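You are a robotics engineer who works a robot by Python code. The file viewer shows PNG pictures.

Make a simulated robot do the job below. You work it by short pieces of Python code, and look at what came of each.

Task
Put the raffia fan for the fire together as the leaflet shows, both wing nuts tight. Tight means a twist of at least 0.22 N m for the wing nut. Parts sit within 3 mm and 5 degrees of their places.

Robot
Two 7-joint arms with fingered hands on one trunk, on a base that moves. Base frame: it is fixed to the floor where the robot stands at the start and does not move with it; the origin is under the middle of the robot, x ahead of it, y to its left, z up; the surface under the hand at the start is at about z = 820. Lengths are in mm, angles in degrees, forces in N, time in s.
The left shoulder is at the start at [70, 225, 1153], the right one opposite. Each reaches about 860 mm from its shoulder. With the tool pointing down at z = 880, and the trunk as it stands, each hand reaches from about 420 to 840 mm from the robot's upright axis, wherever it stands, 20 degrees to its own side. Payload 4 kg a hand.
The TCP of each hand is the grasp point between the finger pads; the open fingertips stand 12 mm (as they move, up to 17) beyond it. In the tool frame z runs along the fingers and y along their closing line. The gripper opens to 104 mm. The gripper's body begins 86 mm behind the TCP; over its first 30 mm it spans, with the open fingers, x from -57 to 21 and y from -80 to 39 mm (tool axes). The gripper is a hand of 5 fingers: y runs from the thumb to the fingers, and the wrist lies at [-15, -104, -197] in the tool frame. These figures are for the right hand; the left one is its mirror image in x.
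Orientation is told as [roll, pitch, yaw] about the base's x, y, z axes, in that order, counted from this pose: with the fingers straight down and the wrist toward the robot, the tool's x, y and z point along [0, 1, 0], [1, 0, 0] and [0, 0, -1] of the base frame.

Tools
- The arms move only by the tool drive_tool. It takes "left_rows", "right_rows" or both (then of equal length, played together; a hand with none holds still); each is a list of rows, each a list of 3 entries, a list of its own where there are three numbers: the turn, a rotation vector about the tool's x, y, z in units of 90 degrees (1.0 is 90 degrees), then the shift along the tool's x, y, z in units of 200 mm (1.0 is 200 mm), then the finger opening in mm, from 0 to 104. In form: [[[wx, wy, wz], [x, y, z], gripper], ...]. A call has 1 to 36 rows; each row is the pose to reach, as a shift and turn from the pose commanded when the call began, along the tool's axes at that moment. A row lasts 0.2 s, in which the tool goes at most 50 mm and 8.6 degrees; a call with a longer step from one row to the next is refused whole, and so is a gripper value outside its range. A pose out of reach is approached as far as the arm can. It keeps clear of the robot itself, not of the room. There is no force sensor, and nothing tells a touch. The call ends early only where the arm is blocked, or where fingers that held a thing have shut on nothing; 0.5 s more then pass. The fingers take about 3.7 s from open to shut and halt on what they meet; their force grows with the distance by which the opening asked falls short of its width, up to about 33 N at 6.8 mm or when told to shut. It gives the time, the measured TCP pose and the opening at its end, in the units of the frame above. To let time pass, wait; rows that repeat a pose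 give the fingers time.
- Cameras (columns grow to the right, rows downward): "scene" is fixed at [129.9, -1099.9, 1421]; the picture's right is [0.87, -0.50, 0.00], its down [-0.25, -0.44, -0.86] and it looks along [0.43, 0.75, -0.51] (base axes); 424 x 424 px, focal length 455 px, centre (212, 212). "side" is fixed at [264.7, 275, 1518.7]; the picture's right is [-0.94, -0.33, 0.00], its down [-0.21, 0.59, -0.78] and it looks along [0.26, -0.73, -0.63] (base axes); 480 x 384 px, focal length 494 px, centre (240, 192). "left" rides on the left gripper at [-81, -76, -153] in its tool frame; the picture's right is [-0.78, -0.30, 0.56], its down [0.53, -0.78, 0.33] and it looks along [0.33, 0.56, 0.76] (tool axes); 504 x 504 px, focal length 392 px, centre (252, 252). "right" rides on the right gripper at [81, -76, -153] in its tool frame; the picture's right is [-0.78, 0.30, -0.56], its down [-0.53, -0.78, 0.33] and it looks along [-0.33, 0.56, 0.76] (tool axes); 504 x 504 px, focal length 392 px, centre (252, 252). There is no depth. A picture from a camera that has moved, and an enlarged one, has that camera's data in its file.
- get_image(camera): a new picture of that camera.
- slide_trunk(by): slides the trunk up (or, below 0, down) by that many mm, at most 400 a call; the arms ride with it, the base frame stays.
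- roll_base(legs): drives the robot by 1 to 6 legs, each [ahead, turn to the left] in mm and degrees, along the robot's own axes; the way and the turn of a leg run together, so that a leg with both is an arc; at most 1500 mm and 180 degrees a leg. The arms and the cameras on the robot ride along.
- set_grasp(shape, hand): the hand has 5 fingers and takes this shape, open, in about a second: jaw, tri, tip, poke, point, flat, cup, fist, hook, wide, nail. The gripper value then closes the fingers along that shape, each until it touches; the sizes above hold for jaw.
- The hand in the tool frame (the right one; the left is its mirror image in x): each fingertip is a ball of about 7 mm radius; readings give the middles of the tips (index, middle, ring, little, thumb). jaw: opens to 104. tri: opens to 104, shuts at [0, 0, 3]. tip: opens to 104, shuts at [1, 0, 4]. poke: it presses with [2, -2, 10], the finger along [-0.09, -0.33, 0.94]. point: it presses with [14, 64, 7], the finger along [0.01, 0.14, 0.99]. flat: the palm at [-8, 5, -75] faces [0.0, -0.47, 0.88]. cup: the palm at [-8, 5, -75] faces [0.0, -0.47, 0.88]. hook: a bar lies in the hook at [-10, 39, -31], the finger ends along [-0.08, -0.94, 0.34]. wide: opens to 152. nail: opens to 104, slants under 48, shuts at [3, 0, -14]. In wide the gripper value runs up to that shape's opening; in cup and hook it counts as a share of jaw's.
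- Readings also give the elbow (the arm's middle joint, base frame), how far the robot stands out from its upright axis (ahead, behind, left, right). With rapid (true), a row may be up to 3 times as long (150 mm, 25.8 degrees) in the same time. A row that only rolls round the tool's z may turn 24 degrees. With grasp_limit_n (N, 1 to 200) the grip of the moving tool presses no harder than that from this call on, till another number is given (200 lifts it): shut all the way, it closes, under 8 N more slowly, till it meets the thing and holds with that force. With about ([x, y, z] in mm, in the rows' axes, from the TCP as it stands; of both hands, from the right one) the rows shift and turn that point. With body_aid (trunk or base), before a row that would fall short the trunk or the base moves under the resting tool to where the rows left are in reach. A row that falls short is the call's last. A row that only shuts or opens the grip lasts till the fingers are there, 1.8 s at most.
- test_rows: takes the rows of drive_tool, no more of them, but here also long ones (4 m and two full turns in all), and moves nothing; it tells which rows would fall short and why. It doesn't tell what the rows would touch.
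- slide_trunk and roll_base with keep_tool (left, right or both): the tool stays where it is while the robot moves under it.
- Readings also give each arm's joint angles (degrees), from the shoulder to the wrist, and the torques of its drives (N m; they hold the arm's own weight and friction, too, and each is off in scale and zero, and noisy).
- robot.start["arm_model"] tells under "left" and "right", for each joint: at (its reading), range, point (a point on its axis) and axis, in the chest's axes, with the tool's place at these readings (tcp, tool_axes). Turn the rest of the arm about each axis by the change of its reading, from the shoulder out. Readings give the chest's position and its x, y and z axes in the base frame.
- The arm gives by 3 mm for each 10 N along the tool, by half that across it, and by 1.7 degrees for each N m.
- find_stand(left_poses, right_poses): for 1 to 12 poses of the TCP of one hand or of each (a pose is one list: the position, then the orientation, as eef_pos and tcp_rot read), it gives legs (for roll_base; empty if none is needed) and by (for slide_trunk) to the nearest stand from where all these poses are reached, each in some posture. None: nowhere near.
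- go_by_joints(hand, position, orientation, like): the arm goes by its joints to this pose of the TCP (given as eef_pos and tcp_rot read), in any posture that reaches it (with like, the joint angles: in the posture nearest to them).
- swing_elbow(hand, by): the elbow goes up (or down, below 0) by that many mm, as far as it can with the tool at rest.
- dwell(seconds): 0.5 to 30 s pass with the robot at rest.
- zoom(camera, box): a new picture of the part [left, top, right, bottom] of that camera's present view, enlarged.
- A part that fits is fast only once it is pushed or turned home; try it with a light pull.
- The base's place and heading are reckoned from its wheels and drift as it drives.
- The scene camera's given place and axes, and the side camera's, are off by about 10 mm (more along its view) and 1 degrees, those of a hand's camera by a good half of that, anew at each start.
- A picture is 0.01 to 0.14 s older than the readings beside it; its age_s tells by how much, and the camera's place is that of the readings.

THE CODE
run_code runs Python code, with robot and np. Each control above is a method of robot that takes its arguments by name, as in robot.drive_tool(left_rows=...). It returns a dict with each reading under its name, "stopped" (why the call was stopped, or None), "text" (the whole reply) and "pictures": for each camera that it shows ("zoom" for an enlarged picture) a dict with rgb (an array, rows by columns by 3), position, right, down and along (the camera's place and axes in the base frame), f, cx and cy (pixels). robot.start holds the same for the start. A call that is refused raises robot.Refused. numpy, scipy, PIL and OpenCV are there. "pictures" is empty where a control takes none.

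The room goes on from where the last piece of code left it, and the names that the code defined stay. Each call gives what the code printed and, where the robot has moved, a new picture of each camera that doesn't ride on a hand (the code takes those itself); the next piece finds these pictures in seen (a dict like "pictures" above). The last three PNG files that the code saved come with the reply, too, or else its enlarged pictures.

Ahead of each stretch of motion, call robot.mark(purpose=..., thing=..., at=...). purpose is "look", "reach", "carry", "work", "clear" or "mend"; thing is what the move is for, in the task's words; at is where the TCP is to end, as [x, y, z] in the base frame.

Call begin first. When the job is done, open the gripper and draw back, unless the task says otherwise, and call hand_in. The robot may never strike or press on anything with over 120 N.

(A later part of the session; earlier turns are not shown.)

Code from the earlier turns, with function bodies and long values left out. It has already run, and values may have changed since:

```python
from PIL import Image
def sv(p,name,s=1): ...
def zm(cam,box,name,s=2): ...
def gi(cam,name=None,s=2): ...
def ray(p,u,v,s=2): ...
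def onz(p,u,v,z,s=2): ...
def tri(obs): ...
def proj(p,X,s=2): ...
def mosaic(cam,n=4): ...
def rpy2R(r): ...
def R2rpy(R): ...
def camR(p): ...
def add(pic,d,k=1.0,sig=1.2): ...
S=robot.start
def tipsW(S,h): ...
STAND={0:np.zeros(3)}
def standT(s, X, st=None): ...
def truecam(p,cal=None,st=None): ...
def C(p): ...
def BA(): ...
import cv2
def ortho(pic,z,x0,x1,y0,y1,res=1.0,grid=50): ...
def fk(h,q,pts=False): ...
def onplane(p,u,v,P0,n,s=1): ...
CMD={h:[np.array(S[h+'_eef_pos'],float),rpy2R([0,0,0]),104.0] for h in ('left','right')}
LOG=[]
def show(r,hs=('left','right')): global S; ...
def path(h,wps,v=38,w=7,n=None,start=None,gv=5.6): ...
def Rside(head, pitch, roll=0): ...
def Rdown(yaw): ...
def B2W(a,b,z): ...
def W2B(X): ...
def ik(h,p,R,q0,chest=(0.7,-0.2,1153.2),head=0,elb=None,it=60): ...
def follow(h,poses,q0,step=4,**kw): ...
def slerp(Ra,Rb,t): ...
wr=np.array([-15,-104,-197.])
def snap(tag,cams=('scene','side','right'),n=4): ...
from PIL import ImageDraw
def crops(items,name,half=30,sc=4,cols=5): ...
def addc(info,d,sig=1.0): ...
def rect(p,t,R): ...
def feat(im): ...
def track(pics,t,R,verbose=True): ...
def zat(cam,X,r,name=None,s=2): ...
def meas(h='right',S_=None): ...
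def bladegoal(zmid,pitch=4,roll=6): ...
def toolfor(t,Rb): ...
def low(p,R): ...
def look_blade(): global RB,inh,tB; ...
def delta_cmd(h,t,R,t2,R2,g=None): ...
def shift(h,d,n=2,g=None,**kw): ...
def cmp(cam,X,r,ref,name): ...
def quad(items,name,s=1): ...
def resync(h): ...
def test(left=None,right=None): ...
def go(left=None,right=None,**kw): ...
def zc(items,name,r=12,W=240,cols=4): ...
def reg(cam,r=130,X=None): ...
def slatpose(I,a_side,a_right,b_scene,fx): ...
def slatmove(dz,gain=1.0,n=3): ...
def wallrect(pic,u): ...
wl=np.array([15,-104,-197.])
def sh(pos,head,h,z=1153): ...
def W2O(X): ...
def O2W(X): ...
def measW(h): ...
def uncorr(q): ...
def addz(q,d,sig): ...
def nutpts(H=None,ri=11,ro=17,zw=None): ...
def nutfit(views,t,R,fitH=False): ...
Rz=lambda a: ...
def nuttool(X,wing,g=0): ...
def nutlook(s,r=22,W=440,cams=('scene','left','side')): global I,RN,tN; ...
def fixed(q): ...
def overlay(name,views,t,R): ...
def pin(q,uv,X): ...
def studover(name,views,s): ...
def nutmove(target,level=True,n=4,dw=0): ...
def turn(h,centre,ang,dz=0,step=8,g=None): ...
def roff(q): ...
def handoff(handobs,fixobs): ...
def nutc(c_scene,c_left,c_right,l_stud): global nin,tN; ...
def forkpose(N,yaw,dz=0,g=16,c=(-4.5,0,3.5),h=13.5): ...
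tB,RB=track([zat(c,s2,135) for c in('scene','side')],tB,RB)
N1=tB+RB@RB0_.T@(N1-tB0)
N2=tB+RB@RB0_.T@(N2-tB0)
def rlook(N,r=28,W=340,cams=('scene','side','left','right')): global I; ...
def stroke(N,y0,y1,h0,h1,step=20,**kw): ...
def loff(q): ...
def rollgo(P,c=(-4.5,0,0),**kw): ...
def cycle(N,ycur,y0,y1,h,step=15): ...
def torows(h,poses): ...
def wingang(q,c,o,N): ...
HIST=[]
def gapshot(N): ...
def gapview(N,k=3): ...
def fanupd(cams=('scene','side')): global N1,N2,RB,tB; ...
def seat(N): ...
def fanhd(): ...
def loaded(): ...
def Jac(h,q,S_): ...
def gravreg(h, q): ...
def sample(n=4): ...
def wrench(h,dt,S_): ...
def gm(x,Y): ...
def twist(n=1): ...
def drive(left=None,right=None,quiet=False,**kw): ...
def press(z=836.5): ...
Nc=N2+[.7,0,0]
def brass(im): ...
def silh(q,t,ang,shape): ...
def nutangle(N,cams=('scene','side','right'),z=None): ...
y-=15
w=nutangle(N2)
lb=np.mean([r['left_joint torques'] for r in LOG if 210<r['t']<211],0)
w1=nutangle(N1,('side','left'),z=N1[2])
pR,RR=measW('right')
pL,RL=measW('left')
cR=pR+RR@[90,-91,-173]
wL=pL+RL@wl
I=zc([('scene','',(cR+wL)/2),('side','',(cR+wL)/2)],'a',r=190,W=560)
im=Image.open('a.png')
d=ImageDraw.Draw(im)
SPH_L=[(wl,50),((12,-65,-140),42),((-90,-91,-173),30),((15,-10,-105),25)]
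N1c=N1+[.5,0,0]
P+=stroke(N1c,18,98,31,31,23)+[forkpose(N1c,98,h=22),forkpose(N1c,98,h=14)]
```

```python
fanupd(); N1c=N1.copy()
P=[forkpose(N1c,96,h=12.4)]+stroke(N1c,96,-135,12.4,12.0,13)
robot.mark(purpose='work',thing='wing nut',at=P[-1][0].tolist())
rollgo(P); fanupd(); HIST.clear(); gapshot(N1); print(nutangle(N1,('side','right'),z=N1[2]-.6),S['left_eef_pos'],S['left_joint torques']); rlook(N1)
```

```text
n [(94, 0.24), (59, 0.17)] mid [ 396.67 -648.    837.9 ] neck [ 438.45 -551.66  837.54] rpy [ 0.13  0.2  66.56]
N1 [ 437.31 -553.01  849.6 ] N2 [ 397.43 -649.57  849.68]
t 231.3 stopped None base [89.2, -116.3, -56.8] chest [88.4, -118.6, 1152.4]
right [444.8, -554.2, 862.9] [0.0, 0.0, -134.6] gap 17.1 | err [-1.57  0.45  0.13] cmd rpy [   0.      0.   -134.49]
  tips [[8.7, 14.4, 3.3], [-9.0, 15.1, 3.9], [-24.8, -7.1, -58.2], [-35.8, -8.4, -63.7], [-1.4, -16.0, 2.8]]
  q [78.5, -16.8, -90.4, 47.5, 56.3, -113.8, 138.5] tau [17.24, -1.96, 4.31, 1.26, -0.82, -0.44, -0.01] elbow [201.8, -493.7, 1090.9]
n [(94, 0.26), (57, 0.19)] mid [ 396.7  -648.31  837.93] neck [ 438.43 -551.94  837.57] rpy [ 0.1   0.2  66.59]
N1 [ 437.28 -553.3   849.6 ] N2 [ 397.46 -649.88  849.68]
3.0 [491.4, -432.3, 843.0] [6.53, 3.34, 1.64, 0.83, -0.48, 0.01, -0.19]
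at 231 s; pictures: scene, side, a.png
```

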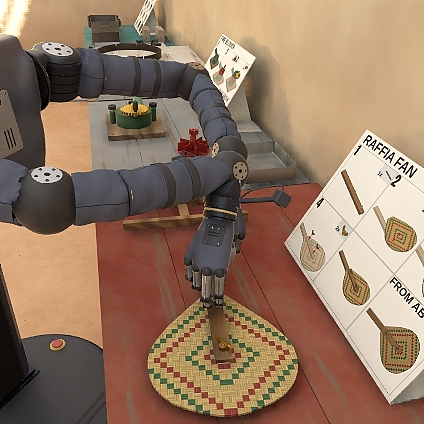

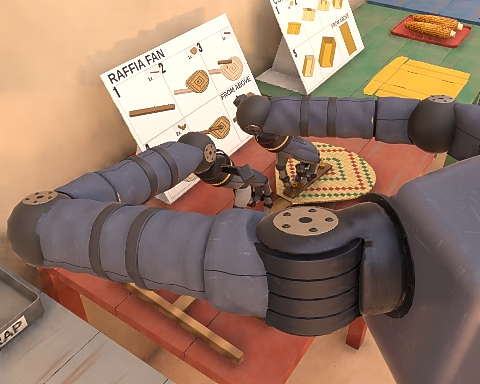

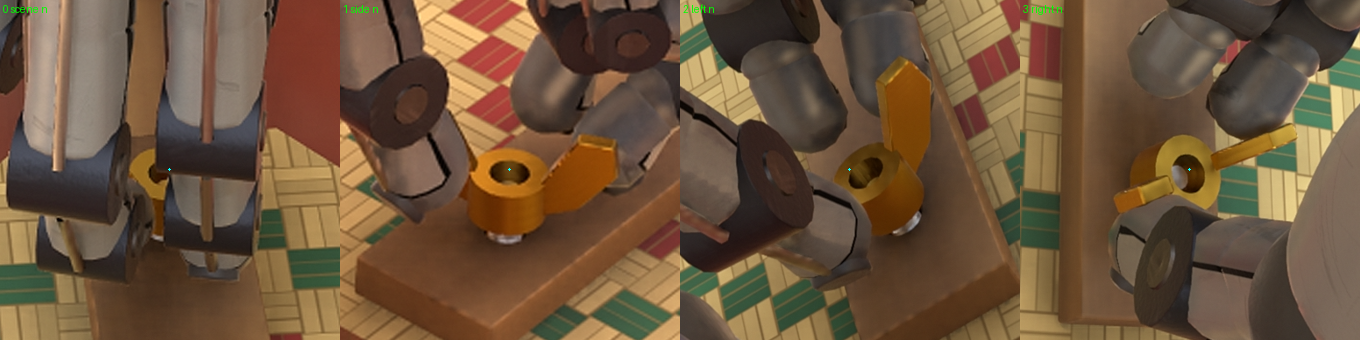

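```python
def safecycle(N,ycur,y0,y1,h,step=15):
    try: rollgo(cycle(N,ycur,y0,y1,h,step),quiet=True)
    except RuntimeError:
        assert 'held thing' in str(S['stopped']) and S['right_eef_pos'][2]>forkpose(N,0,h=26)[0][2]
        yc=R2rpy(CMD['right'][1])[2]+STAND[1][2]
        P=[forkpose(N,yc+6,h=29)]+stroke(N,yc+6,y0,29,29,23)+[forkpose(N,y0,h=21),forkpose(N,y0,h=h+1),forkpose(N,y0-3,h=h)]+stroke(N,y0-3,y1,h,h,step)
        rollgo(P,left=press(),quiet=True)
tot=208
for h in (11.6,11.1,10.6,10.1,9.6):
    safecycle(N1c,-135,72,-135,h); tot+=180; gapshot(N1)
    x=twist(0); w=nutangle(N1,('side','right'),z=N1[2]-tot/360); print(tot,'wing',w)
    if x[5]<-.17 or abs(w-2)>9: break
fanupd(); G=gapview(N1)
```

```text
t 238.0 stopped None base [89.2, -116.3, -56.8] chest [88.4, -118.1, 1152.7]
dt [-0.48 -0.34 -0.26  0.42  0.16  0.03 -0.05] tips [[9.3, 15.1, 3.4], [-9.0, 15.1, 3.9], [0.6, -16.7, 2.9]]
right F [-0.14  0.61 -0.61] Mz 0.031 +- 0.041 res [ 0.02  0.16  0.77 -0.79  0.13  0.05 -0.11]
388 wing -1.0
t 244.7 stopped None base [89.2, -116.3, -56.8] chest [88.2, -118.3, 1152.7]
dt [-0.05  0.46  0.25  0.19 -0.07  0.06  0.  ] tips [[9.3, 15.1, 3.4], [-9.0, 15.1, 3.9], [0.6, -16.7, 2.9]]
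right F [ 0.2  -0.35 -0.14] Mz 0.012 +- 0.041 res [ 0.25 -0.86 -0.96 -0.73  0.   -0.04  0.02]
568 wing 1.0
t 251.5 stopped None base [89.2, -116.3, -56.8] chest [88.0, -118.3, 1152.9]
dt [-0.49  0.45 -0.12  0.14 -0.05  0.17  0.  ] tips [[9.3, 15.1, 3.4], [-8.3, 15.3, 3.2], [0.6, -16.7, 2.9]]
right F [ 0.33 -0.6  -1.24] Mz 0.021 +- 0.041 res [ 0.22 -0.42 -0.24 -0.83  0.09  0.   -0.04]
748 wing 1.0
t 258.3 stopped None base [89.2, -116.3, -56.8] chest [89.8, -118.9, 1155.4]
dt [-0.03  0.43  0.02  0.17  0.04 -0.08 -0.04] tips [[9.3, 15.1, 3.4], [-8.6, 14.9, 4.1], [-0.5, -15.8, 3.0]]
right F [-0.49  0.03 -0.07] Mz 0.029 +- 0.041 res [-0.24 -0.81 -0.31 -0.53 -0.23 -0.11  0.02]
928 wing -1.0
t 265.1 stopped None base [89.2, -116.3, -56.8] chest [89.8, -118.7, 1155.0]
dt [-0.27 -0.57 -0.15  0.01  0.13 -0.07 -0.03] tips [[9.3, 15.1, 3.4], [-8.6, 14.9, 4.1], [0.3, -16.1, 3.6]]
right F [-0.32  0.66 -0.03] Mz -0.000 +- 0.041 res [ 0.1   0.79  0.6   0.37  0.18  0.1  -0.04]
1108 wing -2.0
n [(94, 0.24), (57, 0.18)] mid [ 396.26 -649.    837.93] neck [ 437.87 -552.59  837.56] rpy [ 0.11  0.2  66.66]
N1 [ 436.73 -553.94  849.6 ] N2 [ 397.02 -650.57  849.68]
at 265 s; pictures: scene, side, a.png
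```

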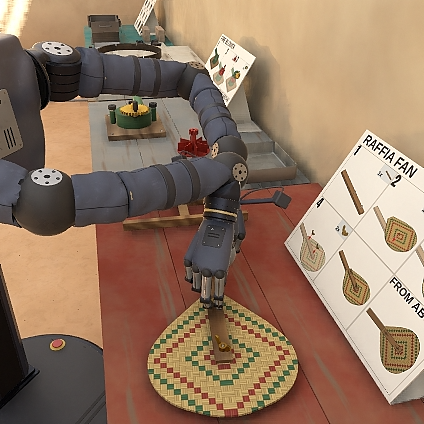

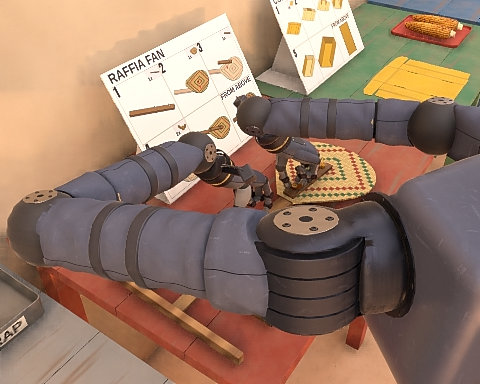

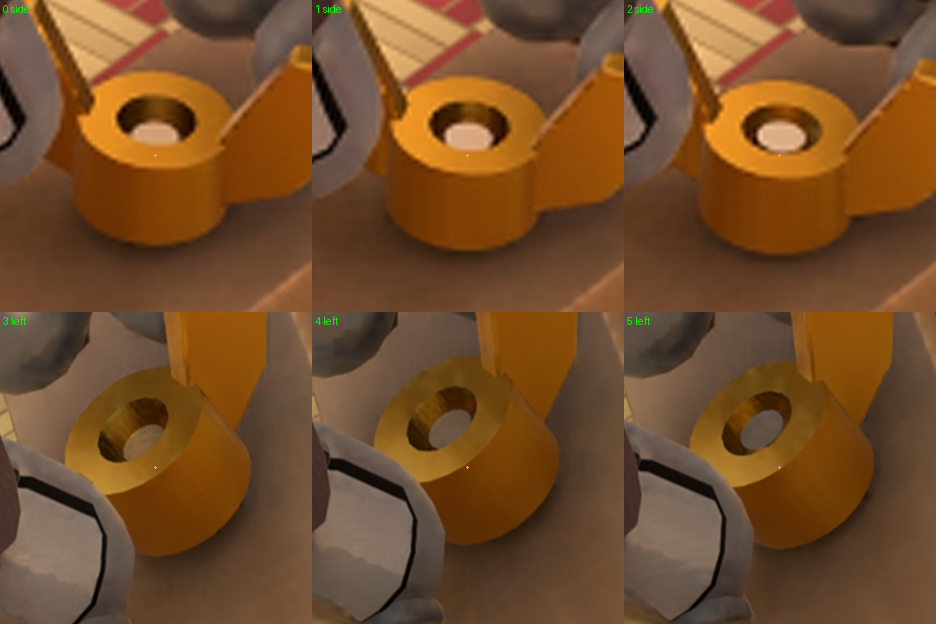

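```python
N1c=N1.copy()
safecycle(N1c,-135,72,-135,9.3); tot+=180; x=twist(0)
if x[5]>-.12:
    safecycle(N1c,-135,72,-90,9.0,13); y=-90; x=twist(0); print(nutangle(N1,('side','right')))
    while y>-135 and x[5]>-.3:
        rollgo(stroke(N1c,y,y-22.5,9,9,8),quiet=True); y-=22.5; x=twist(0); print('yaw',y,'wing',nutangle(N1,('side','right')))
fanupd(); rlook(seat(N1))
```

```text
t 271.9 stopped None base [89.2, -116.3, -56.8] chest [89.8, -118.7, 1155.5]
dt [ 0.81  0.85  0.24 -0.15 -0.24 -0.26  0.01] tips [[9.3, 15.1, 3.4], [-8.6, 14.9, 4.1], [0.3, -16.1, 3.6]]
right F [-0.73 -0.82  1.5 ] Mz 0.005 +- 0.041 res [ 0.01 -0.74 -0.83 -0.23 -0.13 -0.06  0.06]
t 278.4 stopped None base [89.2, -116.3, -56.8] chest [87.4, -117.8, 1155.1]
dt [-0.51 -0.87 -0.36 -0.01  0.31  0.06 -0.04] tips [[9.3, 15.1, 3.4], [-8.6, 14.9, 4.1], [-1.2, -16.7, 3.8]]
right F [-0.23  1.12 -0.76] Mz 0.013 +- 0.040 res [-0.45  0.95  0.57  0.98 -0.07  0.1   0.03]
48.0
t 279.6 stopped None base [89.2, -116.3, -56.8] chest [88.4, -117.7, 1152.6]
dt [-0.67 -0.24  0.24 -0.44  0.11  0.02  0.05] tips [[9.3, 15.1, 3.4], [-8.6, 14.9, 4.1], [0.3, -16.1, 3.3]]
right F [ 0.08  0.31 -0.68] Mz -0.085 +- 0.040 res [ 0.67  0.45 -1.08  1.2   0.12  0.11  0.14]
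yaw -112.5 wing 23.0
t 280.8 stopped None base [89.2, -116.3, -56.8] chest [87.7, -118.5, 1154.6]
dt [ 0.24  0.69 -0.08  0.05 -0.08  0.16  0.02] tips [[9.3, 15.1, 3.4], [-9.0, 15.1, 2.7], [0.3, -16.1, 3.3]]
right F [ 0.5  -0.69 -0.58] Mz 0.004 +- 0.041 res [-0.67 -1.13 -0.01 -0.56 -0.49 -0.22  0.02]
yaw -135.0 wing -1.0
n [(94, 0.25), (58, 0.18)] mid [ 396.3  -649.19  837.92] neck [ 437.88 -552.76  837.56] rpy [ 0.12  0.19 66.67]
N1 [ 436.74 -554.12  849.6 ] N2 [ 397.07 -650.76  849.68]
at 281 s; pictures: scene, side, a.png
```

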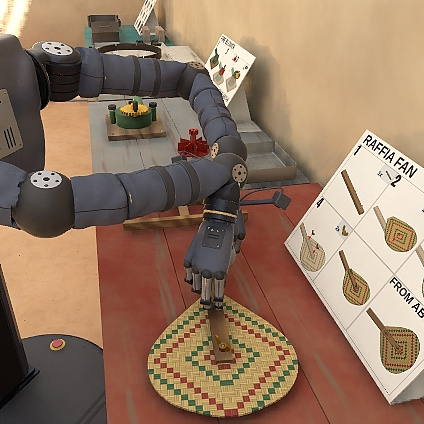

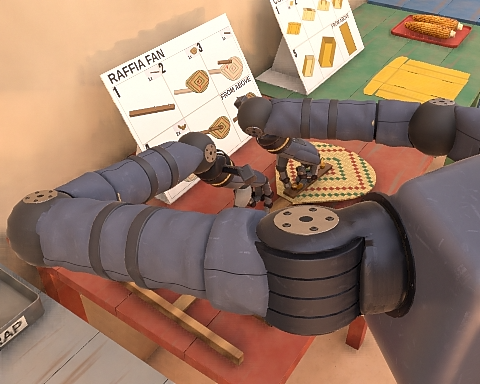

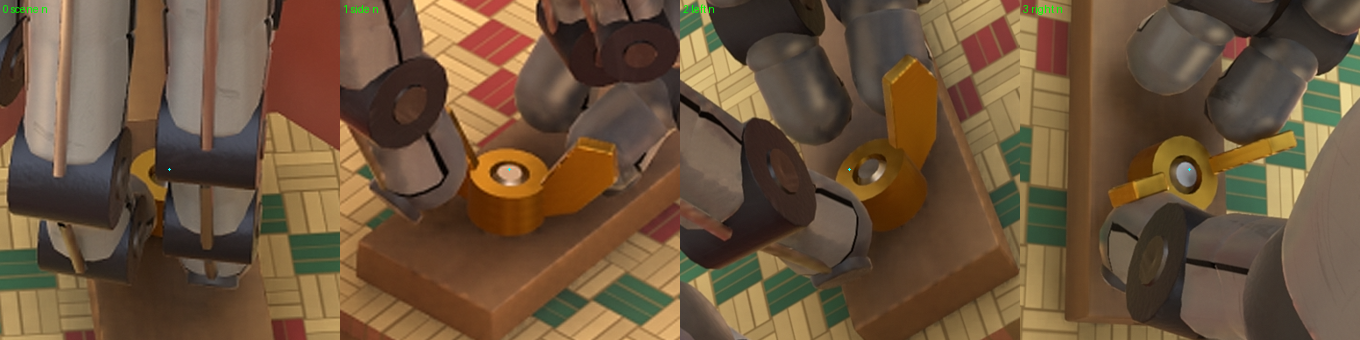

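```python
N1c=N1.copy()
safecycle(N1c,-135,72,5,9.0,9); y=5; x=twist(1); print('yaw',y,'wing',nutangle(N1))
while y>-110 and x[5]>-.34:
    rollgo(stroke(N1c,y,y-15,9,9,7),quiet=True); y-=15; x=twist(1); w=nutangle(N1); print('yaw',y,'wing',w,'theta',(y-w)%180,S['right_tcp_rot'])
    if (y-w)%180<26: break
fanupd(); rlook(seat(N1))
```

```text
t 286.4 stopped None base [89.2, -116.3, -56.8] chest [88.7, -118.5, 1153.6]
dt [ 0.69  0.82  0.29 -0.68 -0.34 -0.08 -0.03] tips [[9.3, 15.1, 3.4], [-9.0, 15.3, 4.1], [-0.3, -15.4, 3.4]]
right F [-0.15 -1.8   0.6 ] Mz -0.042 +- 0.044 res [ 0.06  0.44 -0.24 -0.36  0.42  0.25 -0.1 ]
yaw 5 wing -36.0
t 288.2 stopped None base [89.2, -116.3, -56.8] chest [88.7, -118.8, 1153.5]
dt [ 0.68  0.94  0.17 -1.1  -0.31 -0.39 -0.03] tips [[9.3, 15.1, 3.4], [-8.8, 14.6, 4.1], [0.6, -17.1, 3.0]]
right F [-1.09 -2.    0.74] Mz -0.069 +- 0.042 res [ 0.    1.16 -0.46  0.63  0.01  0.5   0.06]
yaw -10 wing -49.0 theta 39.0 [0.2, -0.2, -9.1]
t 290.0 stopped None base [89.2, -116.3, -56.8] chest [89.0, -118.9, 1154.5]
dt [ 1.41  1.37  0.4  -1.34 -0.45 -0.62  0.04] tips [[9.3, 15.1, 3.4], [-9.2, 16.2, 3.6], [-1.6, -16.9, 2.5]]
right F [-1.54 -2.64  1.85] Mz -0.194 +- 0.040 res [-0.25  1.41 -0.05  0.44  0.1   0.52  0.05]
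yaw -25 wing -63.0 theta 38.0 [-0.2, -0.3, -24.4]
t 291.8 stopped None base [89.2, -116.3, -56.8] chest [88.7, -119.4, 1154.3]
dt [ 0.97  1.01  0.37 -1.06 -0.27 -0.35  0.12] tips [[9.3, 15.1, 3.4], [-8.7, 15.2, 4.3], [-1.6, -16.9, 2.5]]
right F [-0.43 -1.55  1.09] Mz -0.206 +- 0.039 res [-0.31  0.2  -0.14  0.81 -0.34 -0.03  0.08]
yaw -40 wing -76.0 theta 36.0 [0.2, -0.1, -39.3]
t 293.7 stopped None base [89.2, -116.3, -56.8] chest [87.8, -117.8, 1155.7]
dt [ 0.89  1.11  0.38 -1.47 -0.51 -0.34  0.27] tips [[9.3, 15.1, 3.4], [-8.7, 15.2, 4.3], [-1.6, -16.9, 2.5]]
right F [ 0.96 -2.46  0.31] Mz -0.344 +- 0.039 res [ 0.09  0.56 -0.15  0.52 -0.    0.15  0.05]
yaw -55 wing -89.0 theta 34.0 [0.3, -0.3, -53.6]
n [(94, 0.24), (48, 0.19)] mid [ 394.88 -648.93  837.96] neck [ 437.01 -552.74  837.5 ] rpy [ 0.11  0.25 66.35]
N1 [ 435.86 -554.08  849.6 ] N2 [ 395.63 -650.49  849.68]
at 294 s; pictures: scene, side, a.png
```

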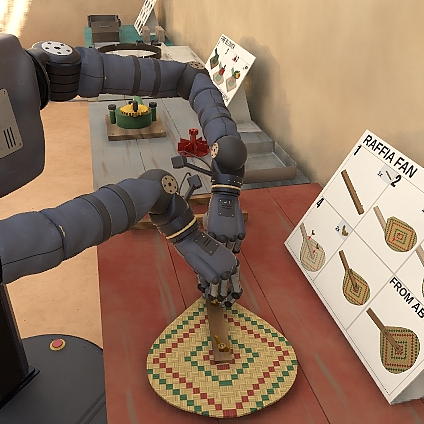

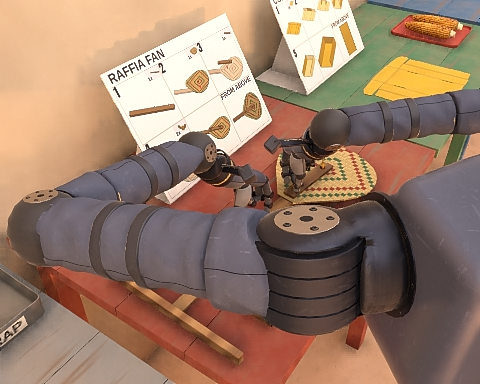

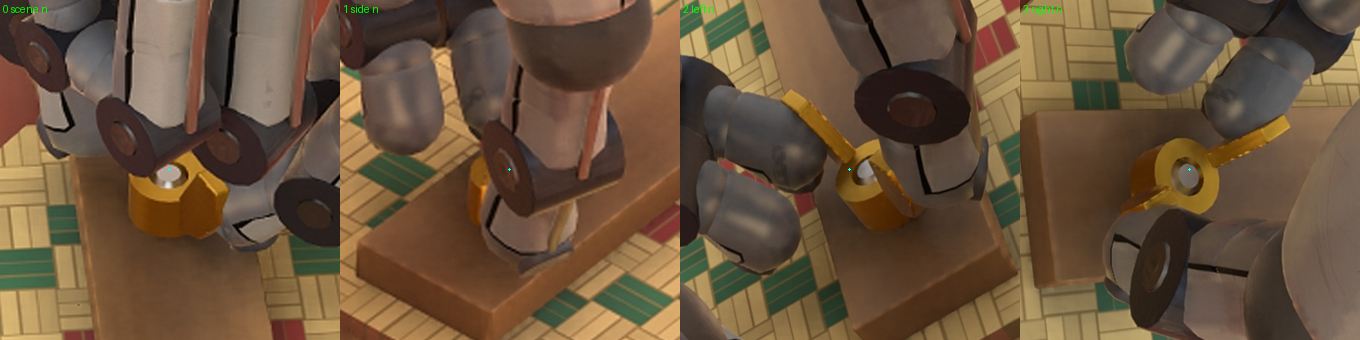

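```python
rollgo(stroke(N1c,y,y-12,9,9,6),quiet=True); y-=12; x=twist(2); w=nutangle(N1); print('yaw',y,'wing',w,'theta',(y-w)%180,S['right_tcp_rot'])
fanupd(); print('nut1 rel',round((w-fanhd())%180-180,1),'nut2 rel',round((nutangle(N2,('scene','side'))-fanhd())%180-180,1))
rlook(seat(N1))
```

```text
t 295.3 stopped None base [89.2, -116.3, -56.8] chest [88.1, -117.2, 1154.5]
dt [ 1.03  1.04  0.62 -1.63 -0.6  -0.23  0.39] tips [[9.3, 15.1, 3.4], [-9.6, 15.8, 4.4], [-0.2, -17.1, 3.0]]
right F [ 1.69 -2.53  0.42] Mz -0.432 +- 0.039 res [ 0.23  0.49 -0.42  0.83 -0.07  0.11  0.09]
yaw -67 wing 78.0 theta 35.0 [0.3, -0.2, -65.5]
n [(94, 0.23), (51, 0.18)] mid [ 394.9  -648.95  837.97] neck [ 437.04 -552.76  837.53] rpy [ 0.15  0.24 66.34]
N1 [ 435.9  -554.11  849.6 ] N2 [ 395.67 -650.52  849.68]
nut1 rel -168.3 nut2 rel -144.3
at 296 s; pictures: scene, side, a.png
```

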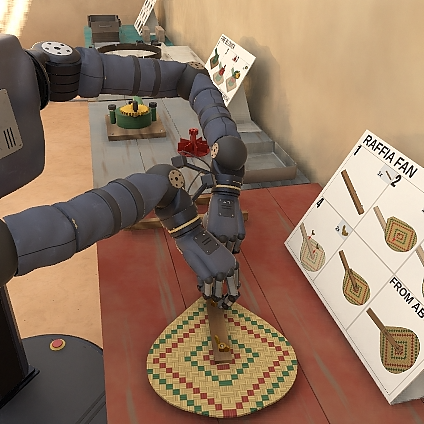

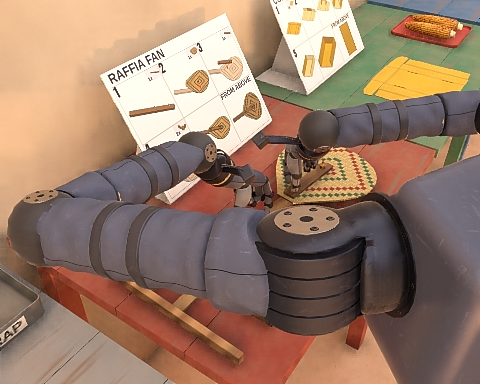

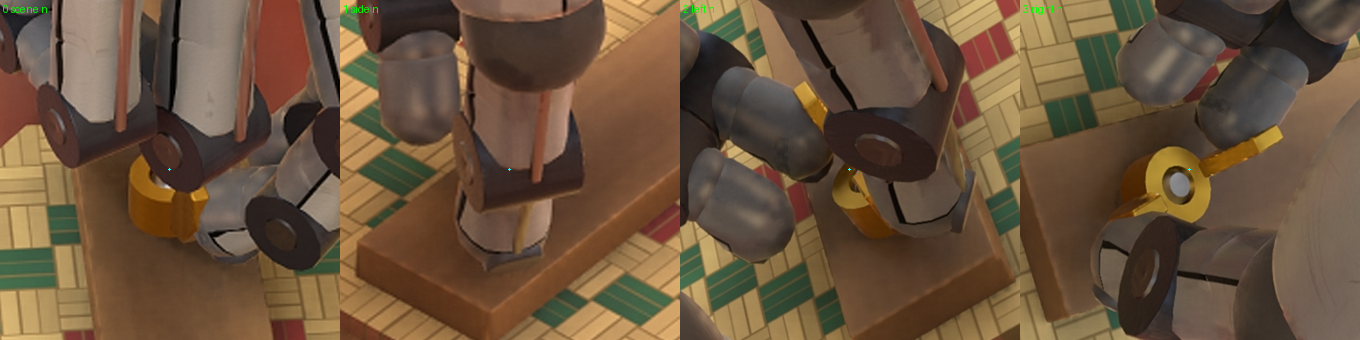

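```python
PR=[forkpose(N1c,-59,h=9),forkpose(N1c,-51,h=11,g=21)]
a=forkpose(N1c,-40,h=45,g=36); pe=np.array([270,-650,1000.])
PR+=path('right',[a,(pe,Rdown(-15),104)],start=PR[-1],v=26)
p0,Rc,g=CMD['left']
PL=[(p0,Rc,g)]*5+path('left',[(p0+[0,0,30],Rc,g),(p0+[55,95,150],Rc,104)],v=26)
robot.mark(purpose='clear',thing='raffia fan',at=pe.tolist())
go(left=PL,right=PR)
fanupd(); print('nut rel',[round((nutangle(N,('scene','side'))-fanhd())%180-180,1) for N in (N1,N2)])
zat('scene',tB+RB@[60,0,0],215,'a',2)
I=zc([(c,'',seat(N)+[0,0,8]) for N in (N1,N2) for c in('scene','side','left')],'b',r=24,W=320,cols=3)
p=robot.get_image(camera='scene')['pictures']['scene']
Image.fromarray(np.hstack([p['rgb'],cv2.absdiff(p['rgb'],robot.start['pictures']['scene']['rgb'])])).resize((1272,636)).save('c.png')
```

```text
t 300.8 stopped None base [89.2, -116.3, -56.8] chest [90.0, -119.2, 1153.9]
left [546.2, -335.1, 986.3] [-11.8, 0.0, -112.0] gap 102.9 | err [ 0.48  0.58 -0.2 ] cmd rpy [ -11.69    0.15 -111.99]
  tips [[-0.1, 57.7, 3.5], [9.3, -3.7, -46.5], [25.5, -6.9, -55.4], [36.9, -7.3, -61.6], [-0.7, -60.5, 1.7]]
  q [84.4, 79.0, -79.5, 114.8, 114.1, -63.7, -19.8] tau [9.0, 1.5, 6.17, 0.41, 0.26, 0.79, 0.08] elbow [628.8, 53.2, 1153.1]
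right [270.8, -650.4, 999.1] [0.1, 0.2, -14.9] gap 101.1 | err [ 0.8 -0.4 -0.9] cmd rpy [  0.   0. -15.]
  tips [[9.2, 57.3, 2.7], [-9.4, 59.3, 3.5], [-25.5, -7.4, -55.0], [-35.9, -8.1, -61.9], [-0.1, -60.0, 0.4]]
  q [91.7, 50.9, -84.5, 108.0, 82.8, -60.6, 17.6] tau [14.07, 0.06, 7.89, 0.26, -0.25, 0.72, 0.0] elbow [-142.9, -620.8, 1167.0]
n [(94, 0.26), (84, 0.12)] mid [ 400.76 -651.42  838.12] neck [ 440.72 -554.31  837.83] rpy [ 0.1   0.16 67.64]
N1 [ 439.59 -555.69  849.6 ] N2 [ 401.55 -652.98  849.68]
nut rel [np.float64(-167.6), np.float64(-144.6)]
at 301 s; pictures: scene, side, a.png, b.png, c.png
```

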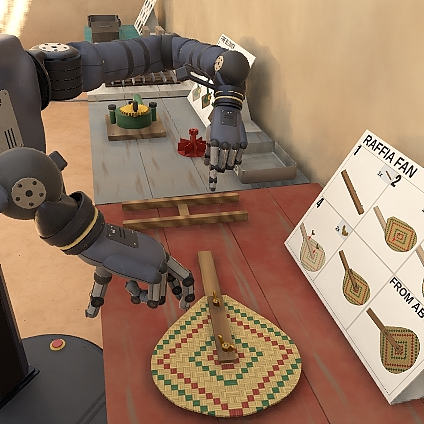

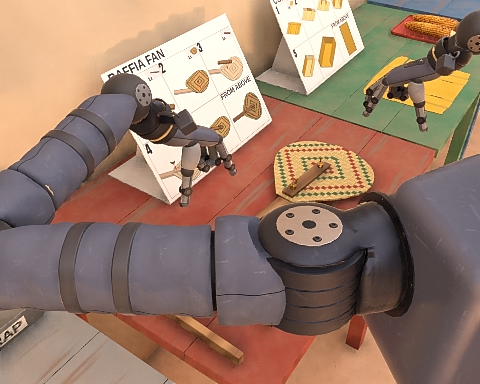

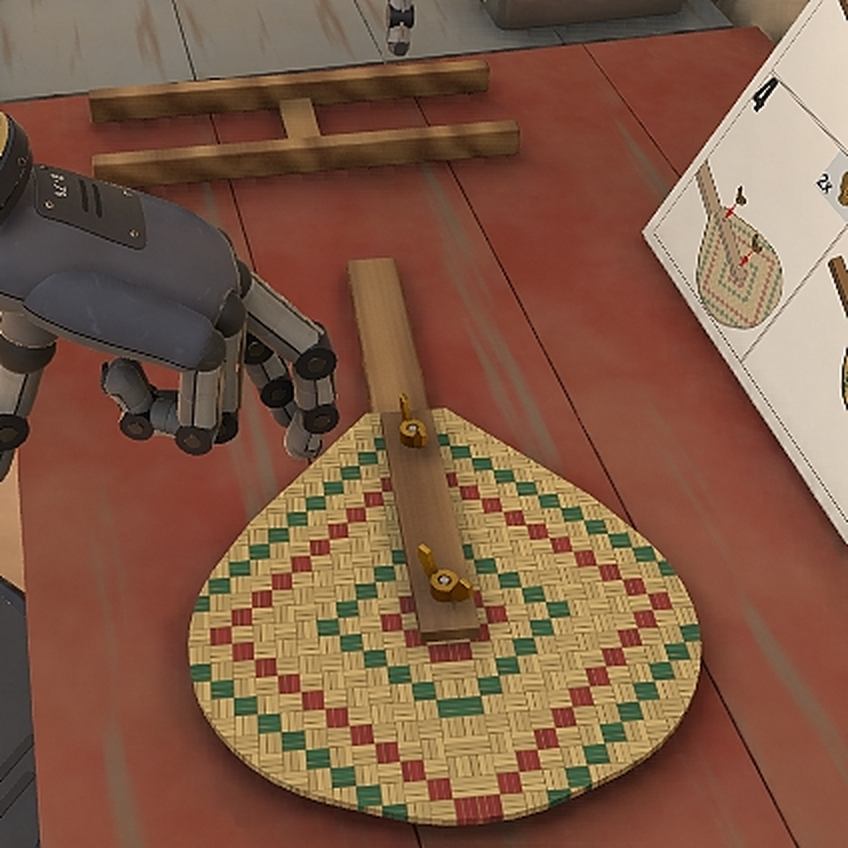

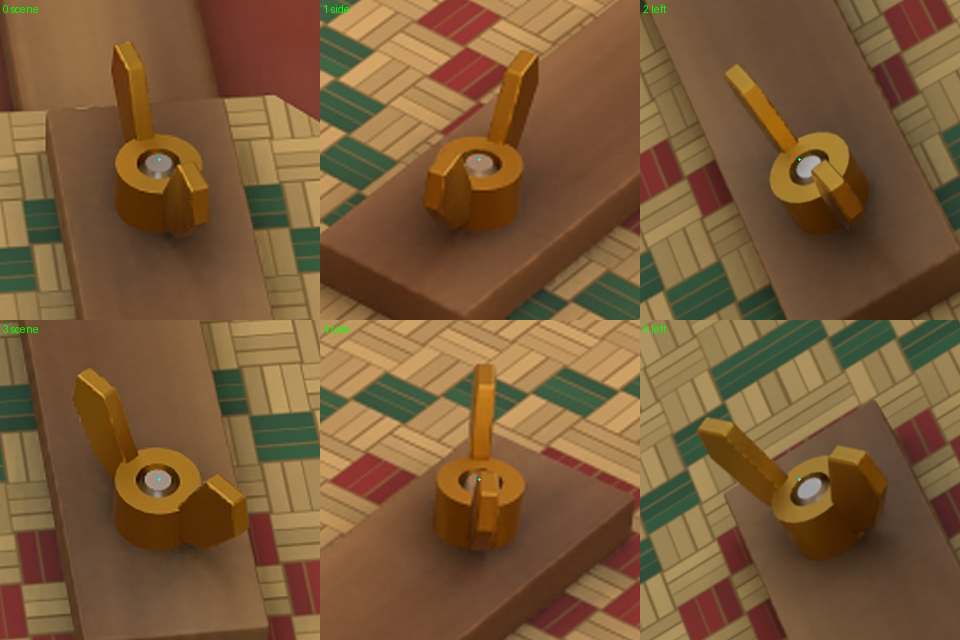

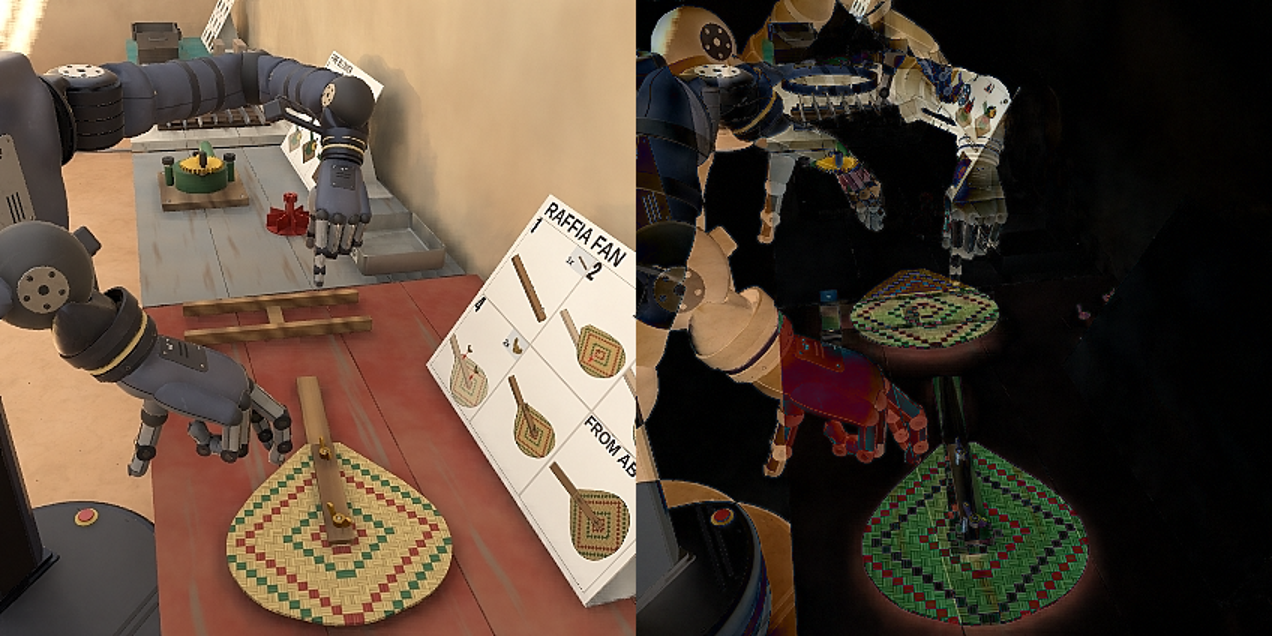

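Request:
hand_in()

```text
Handed in.
```

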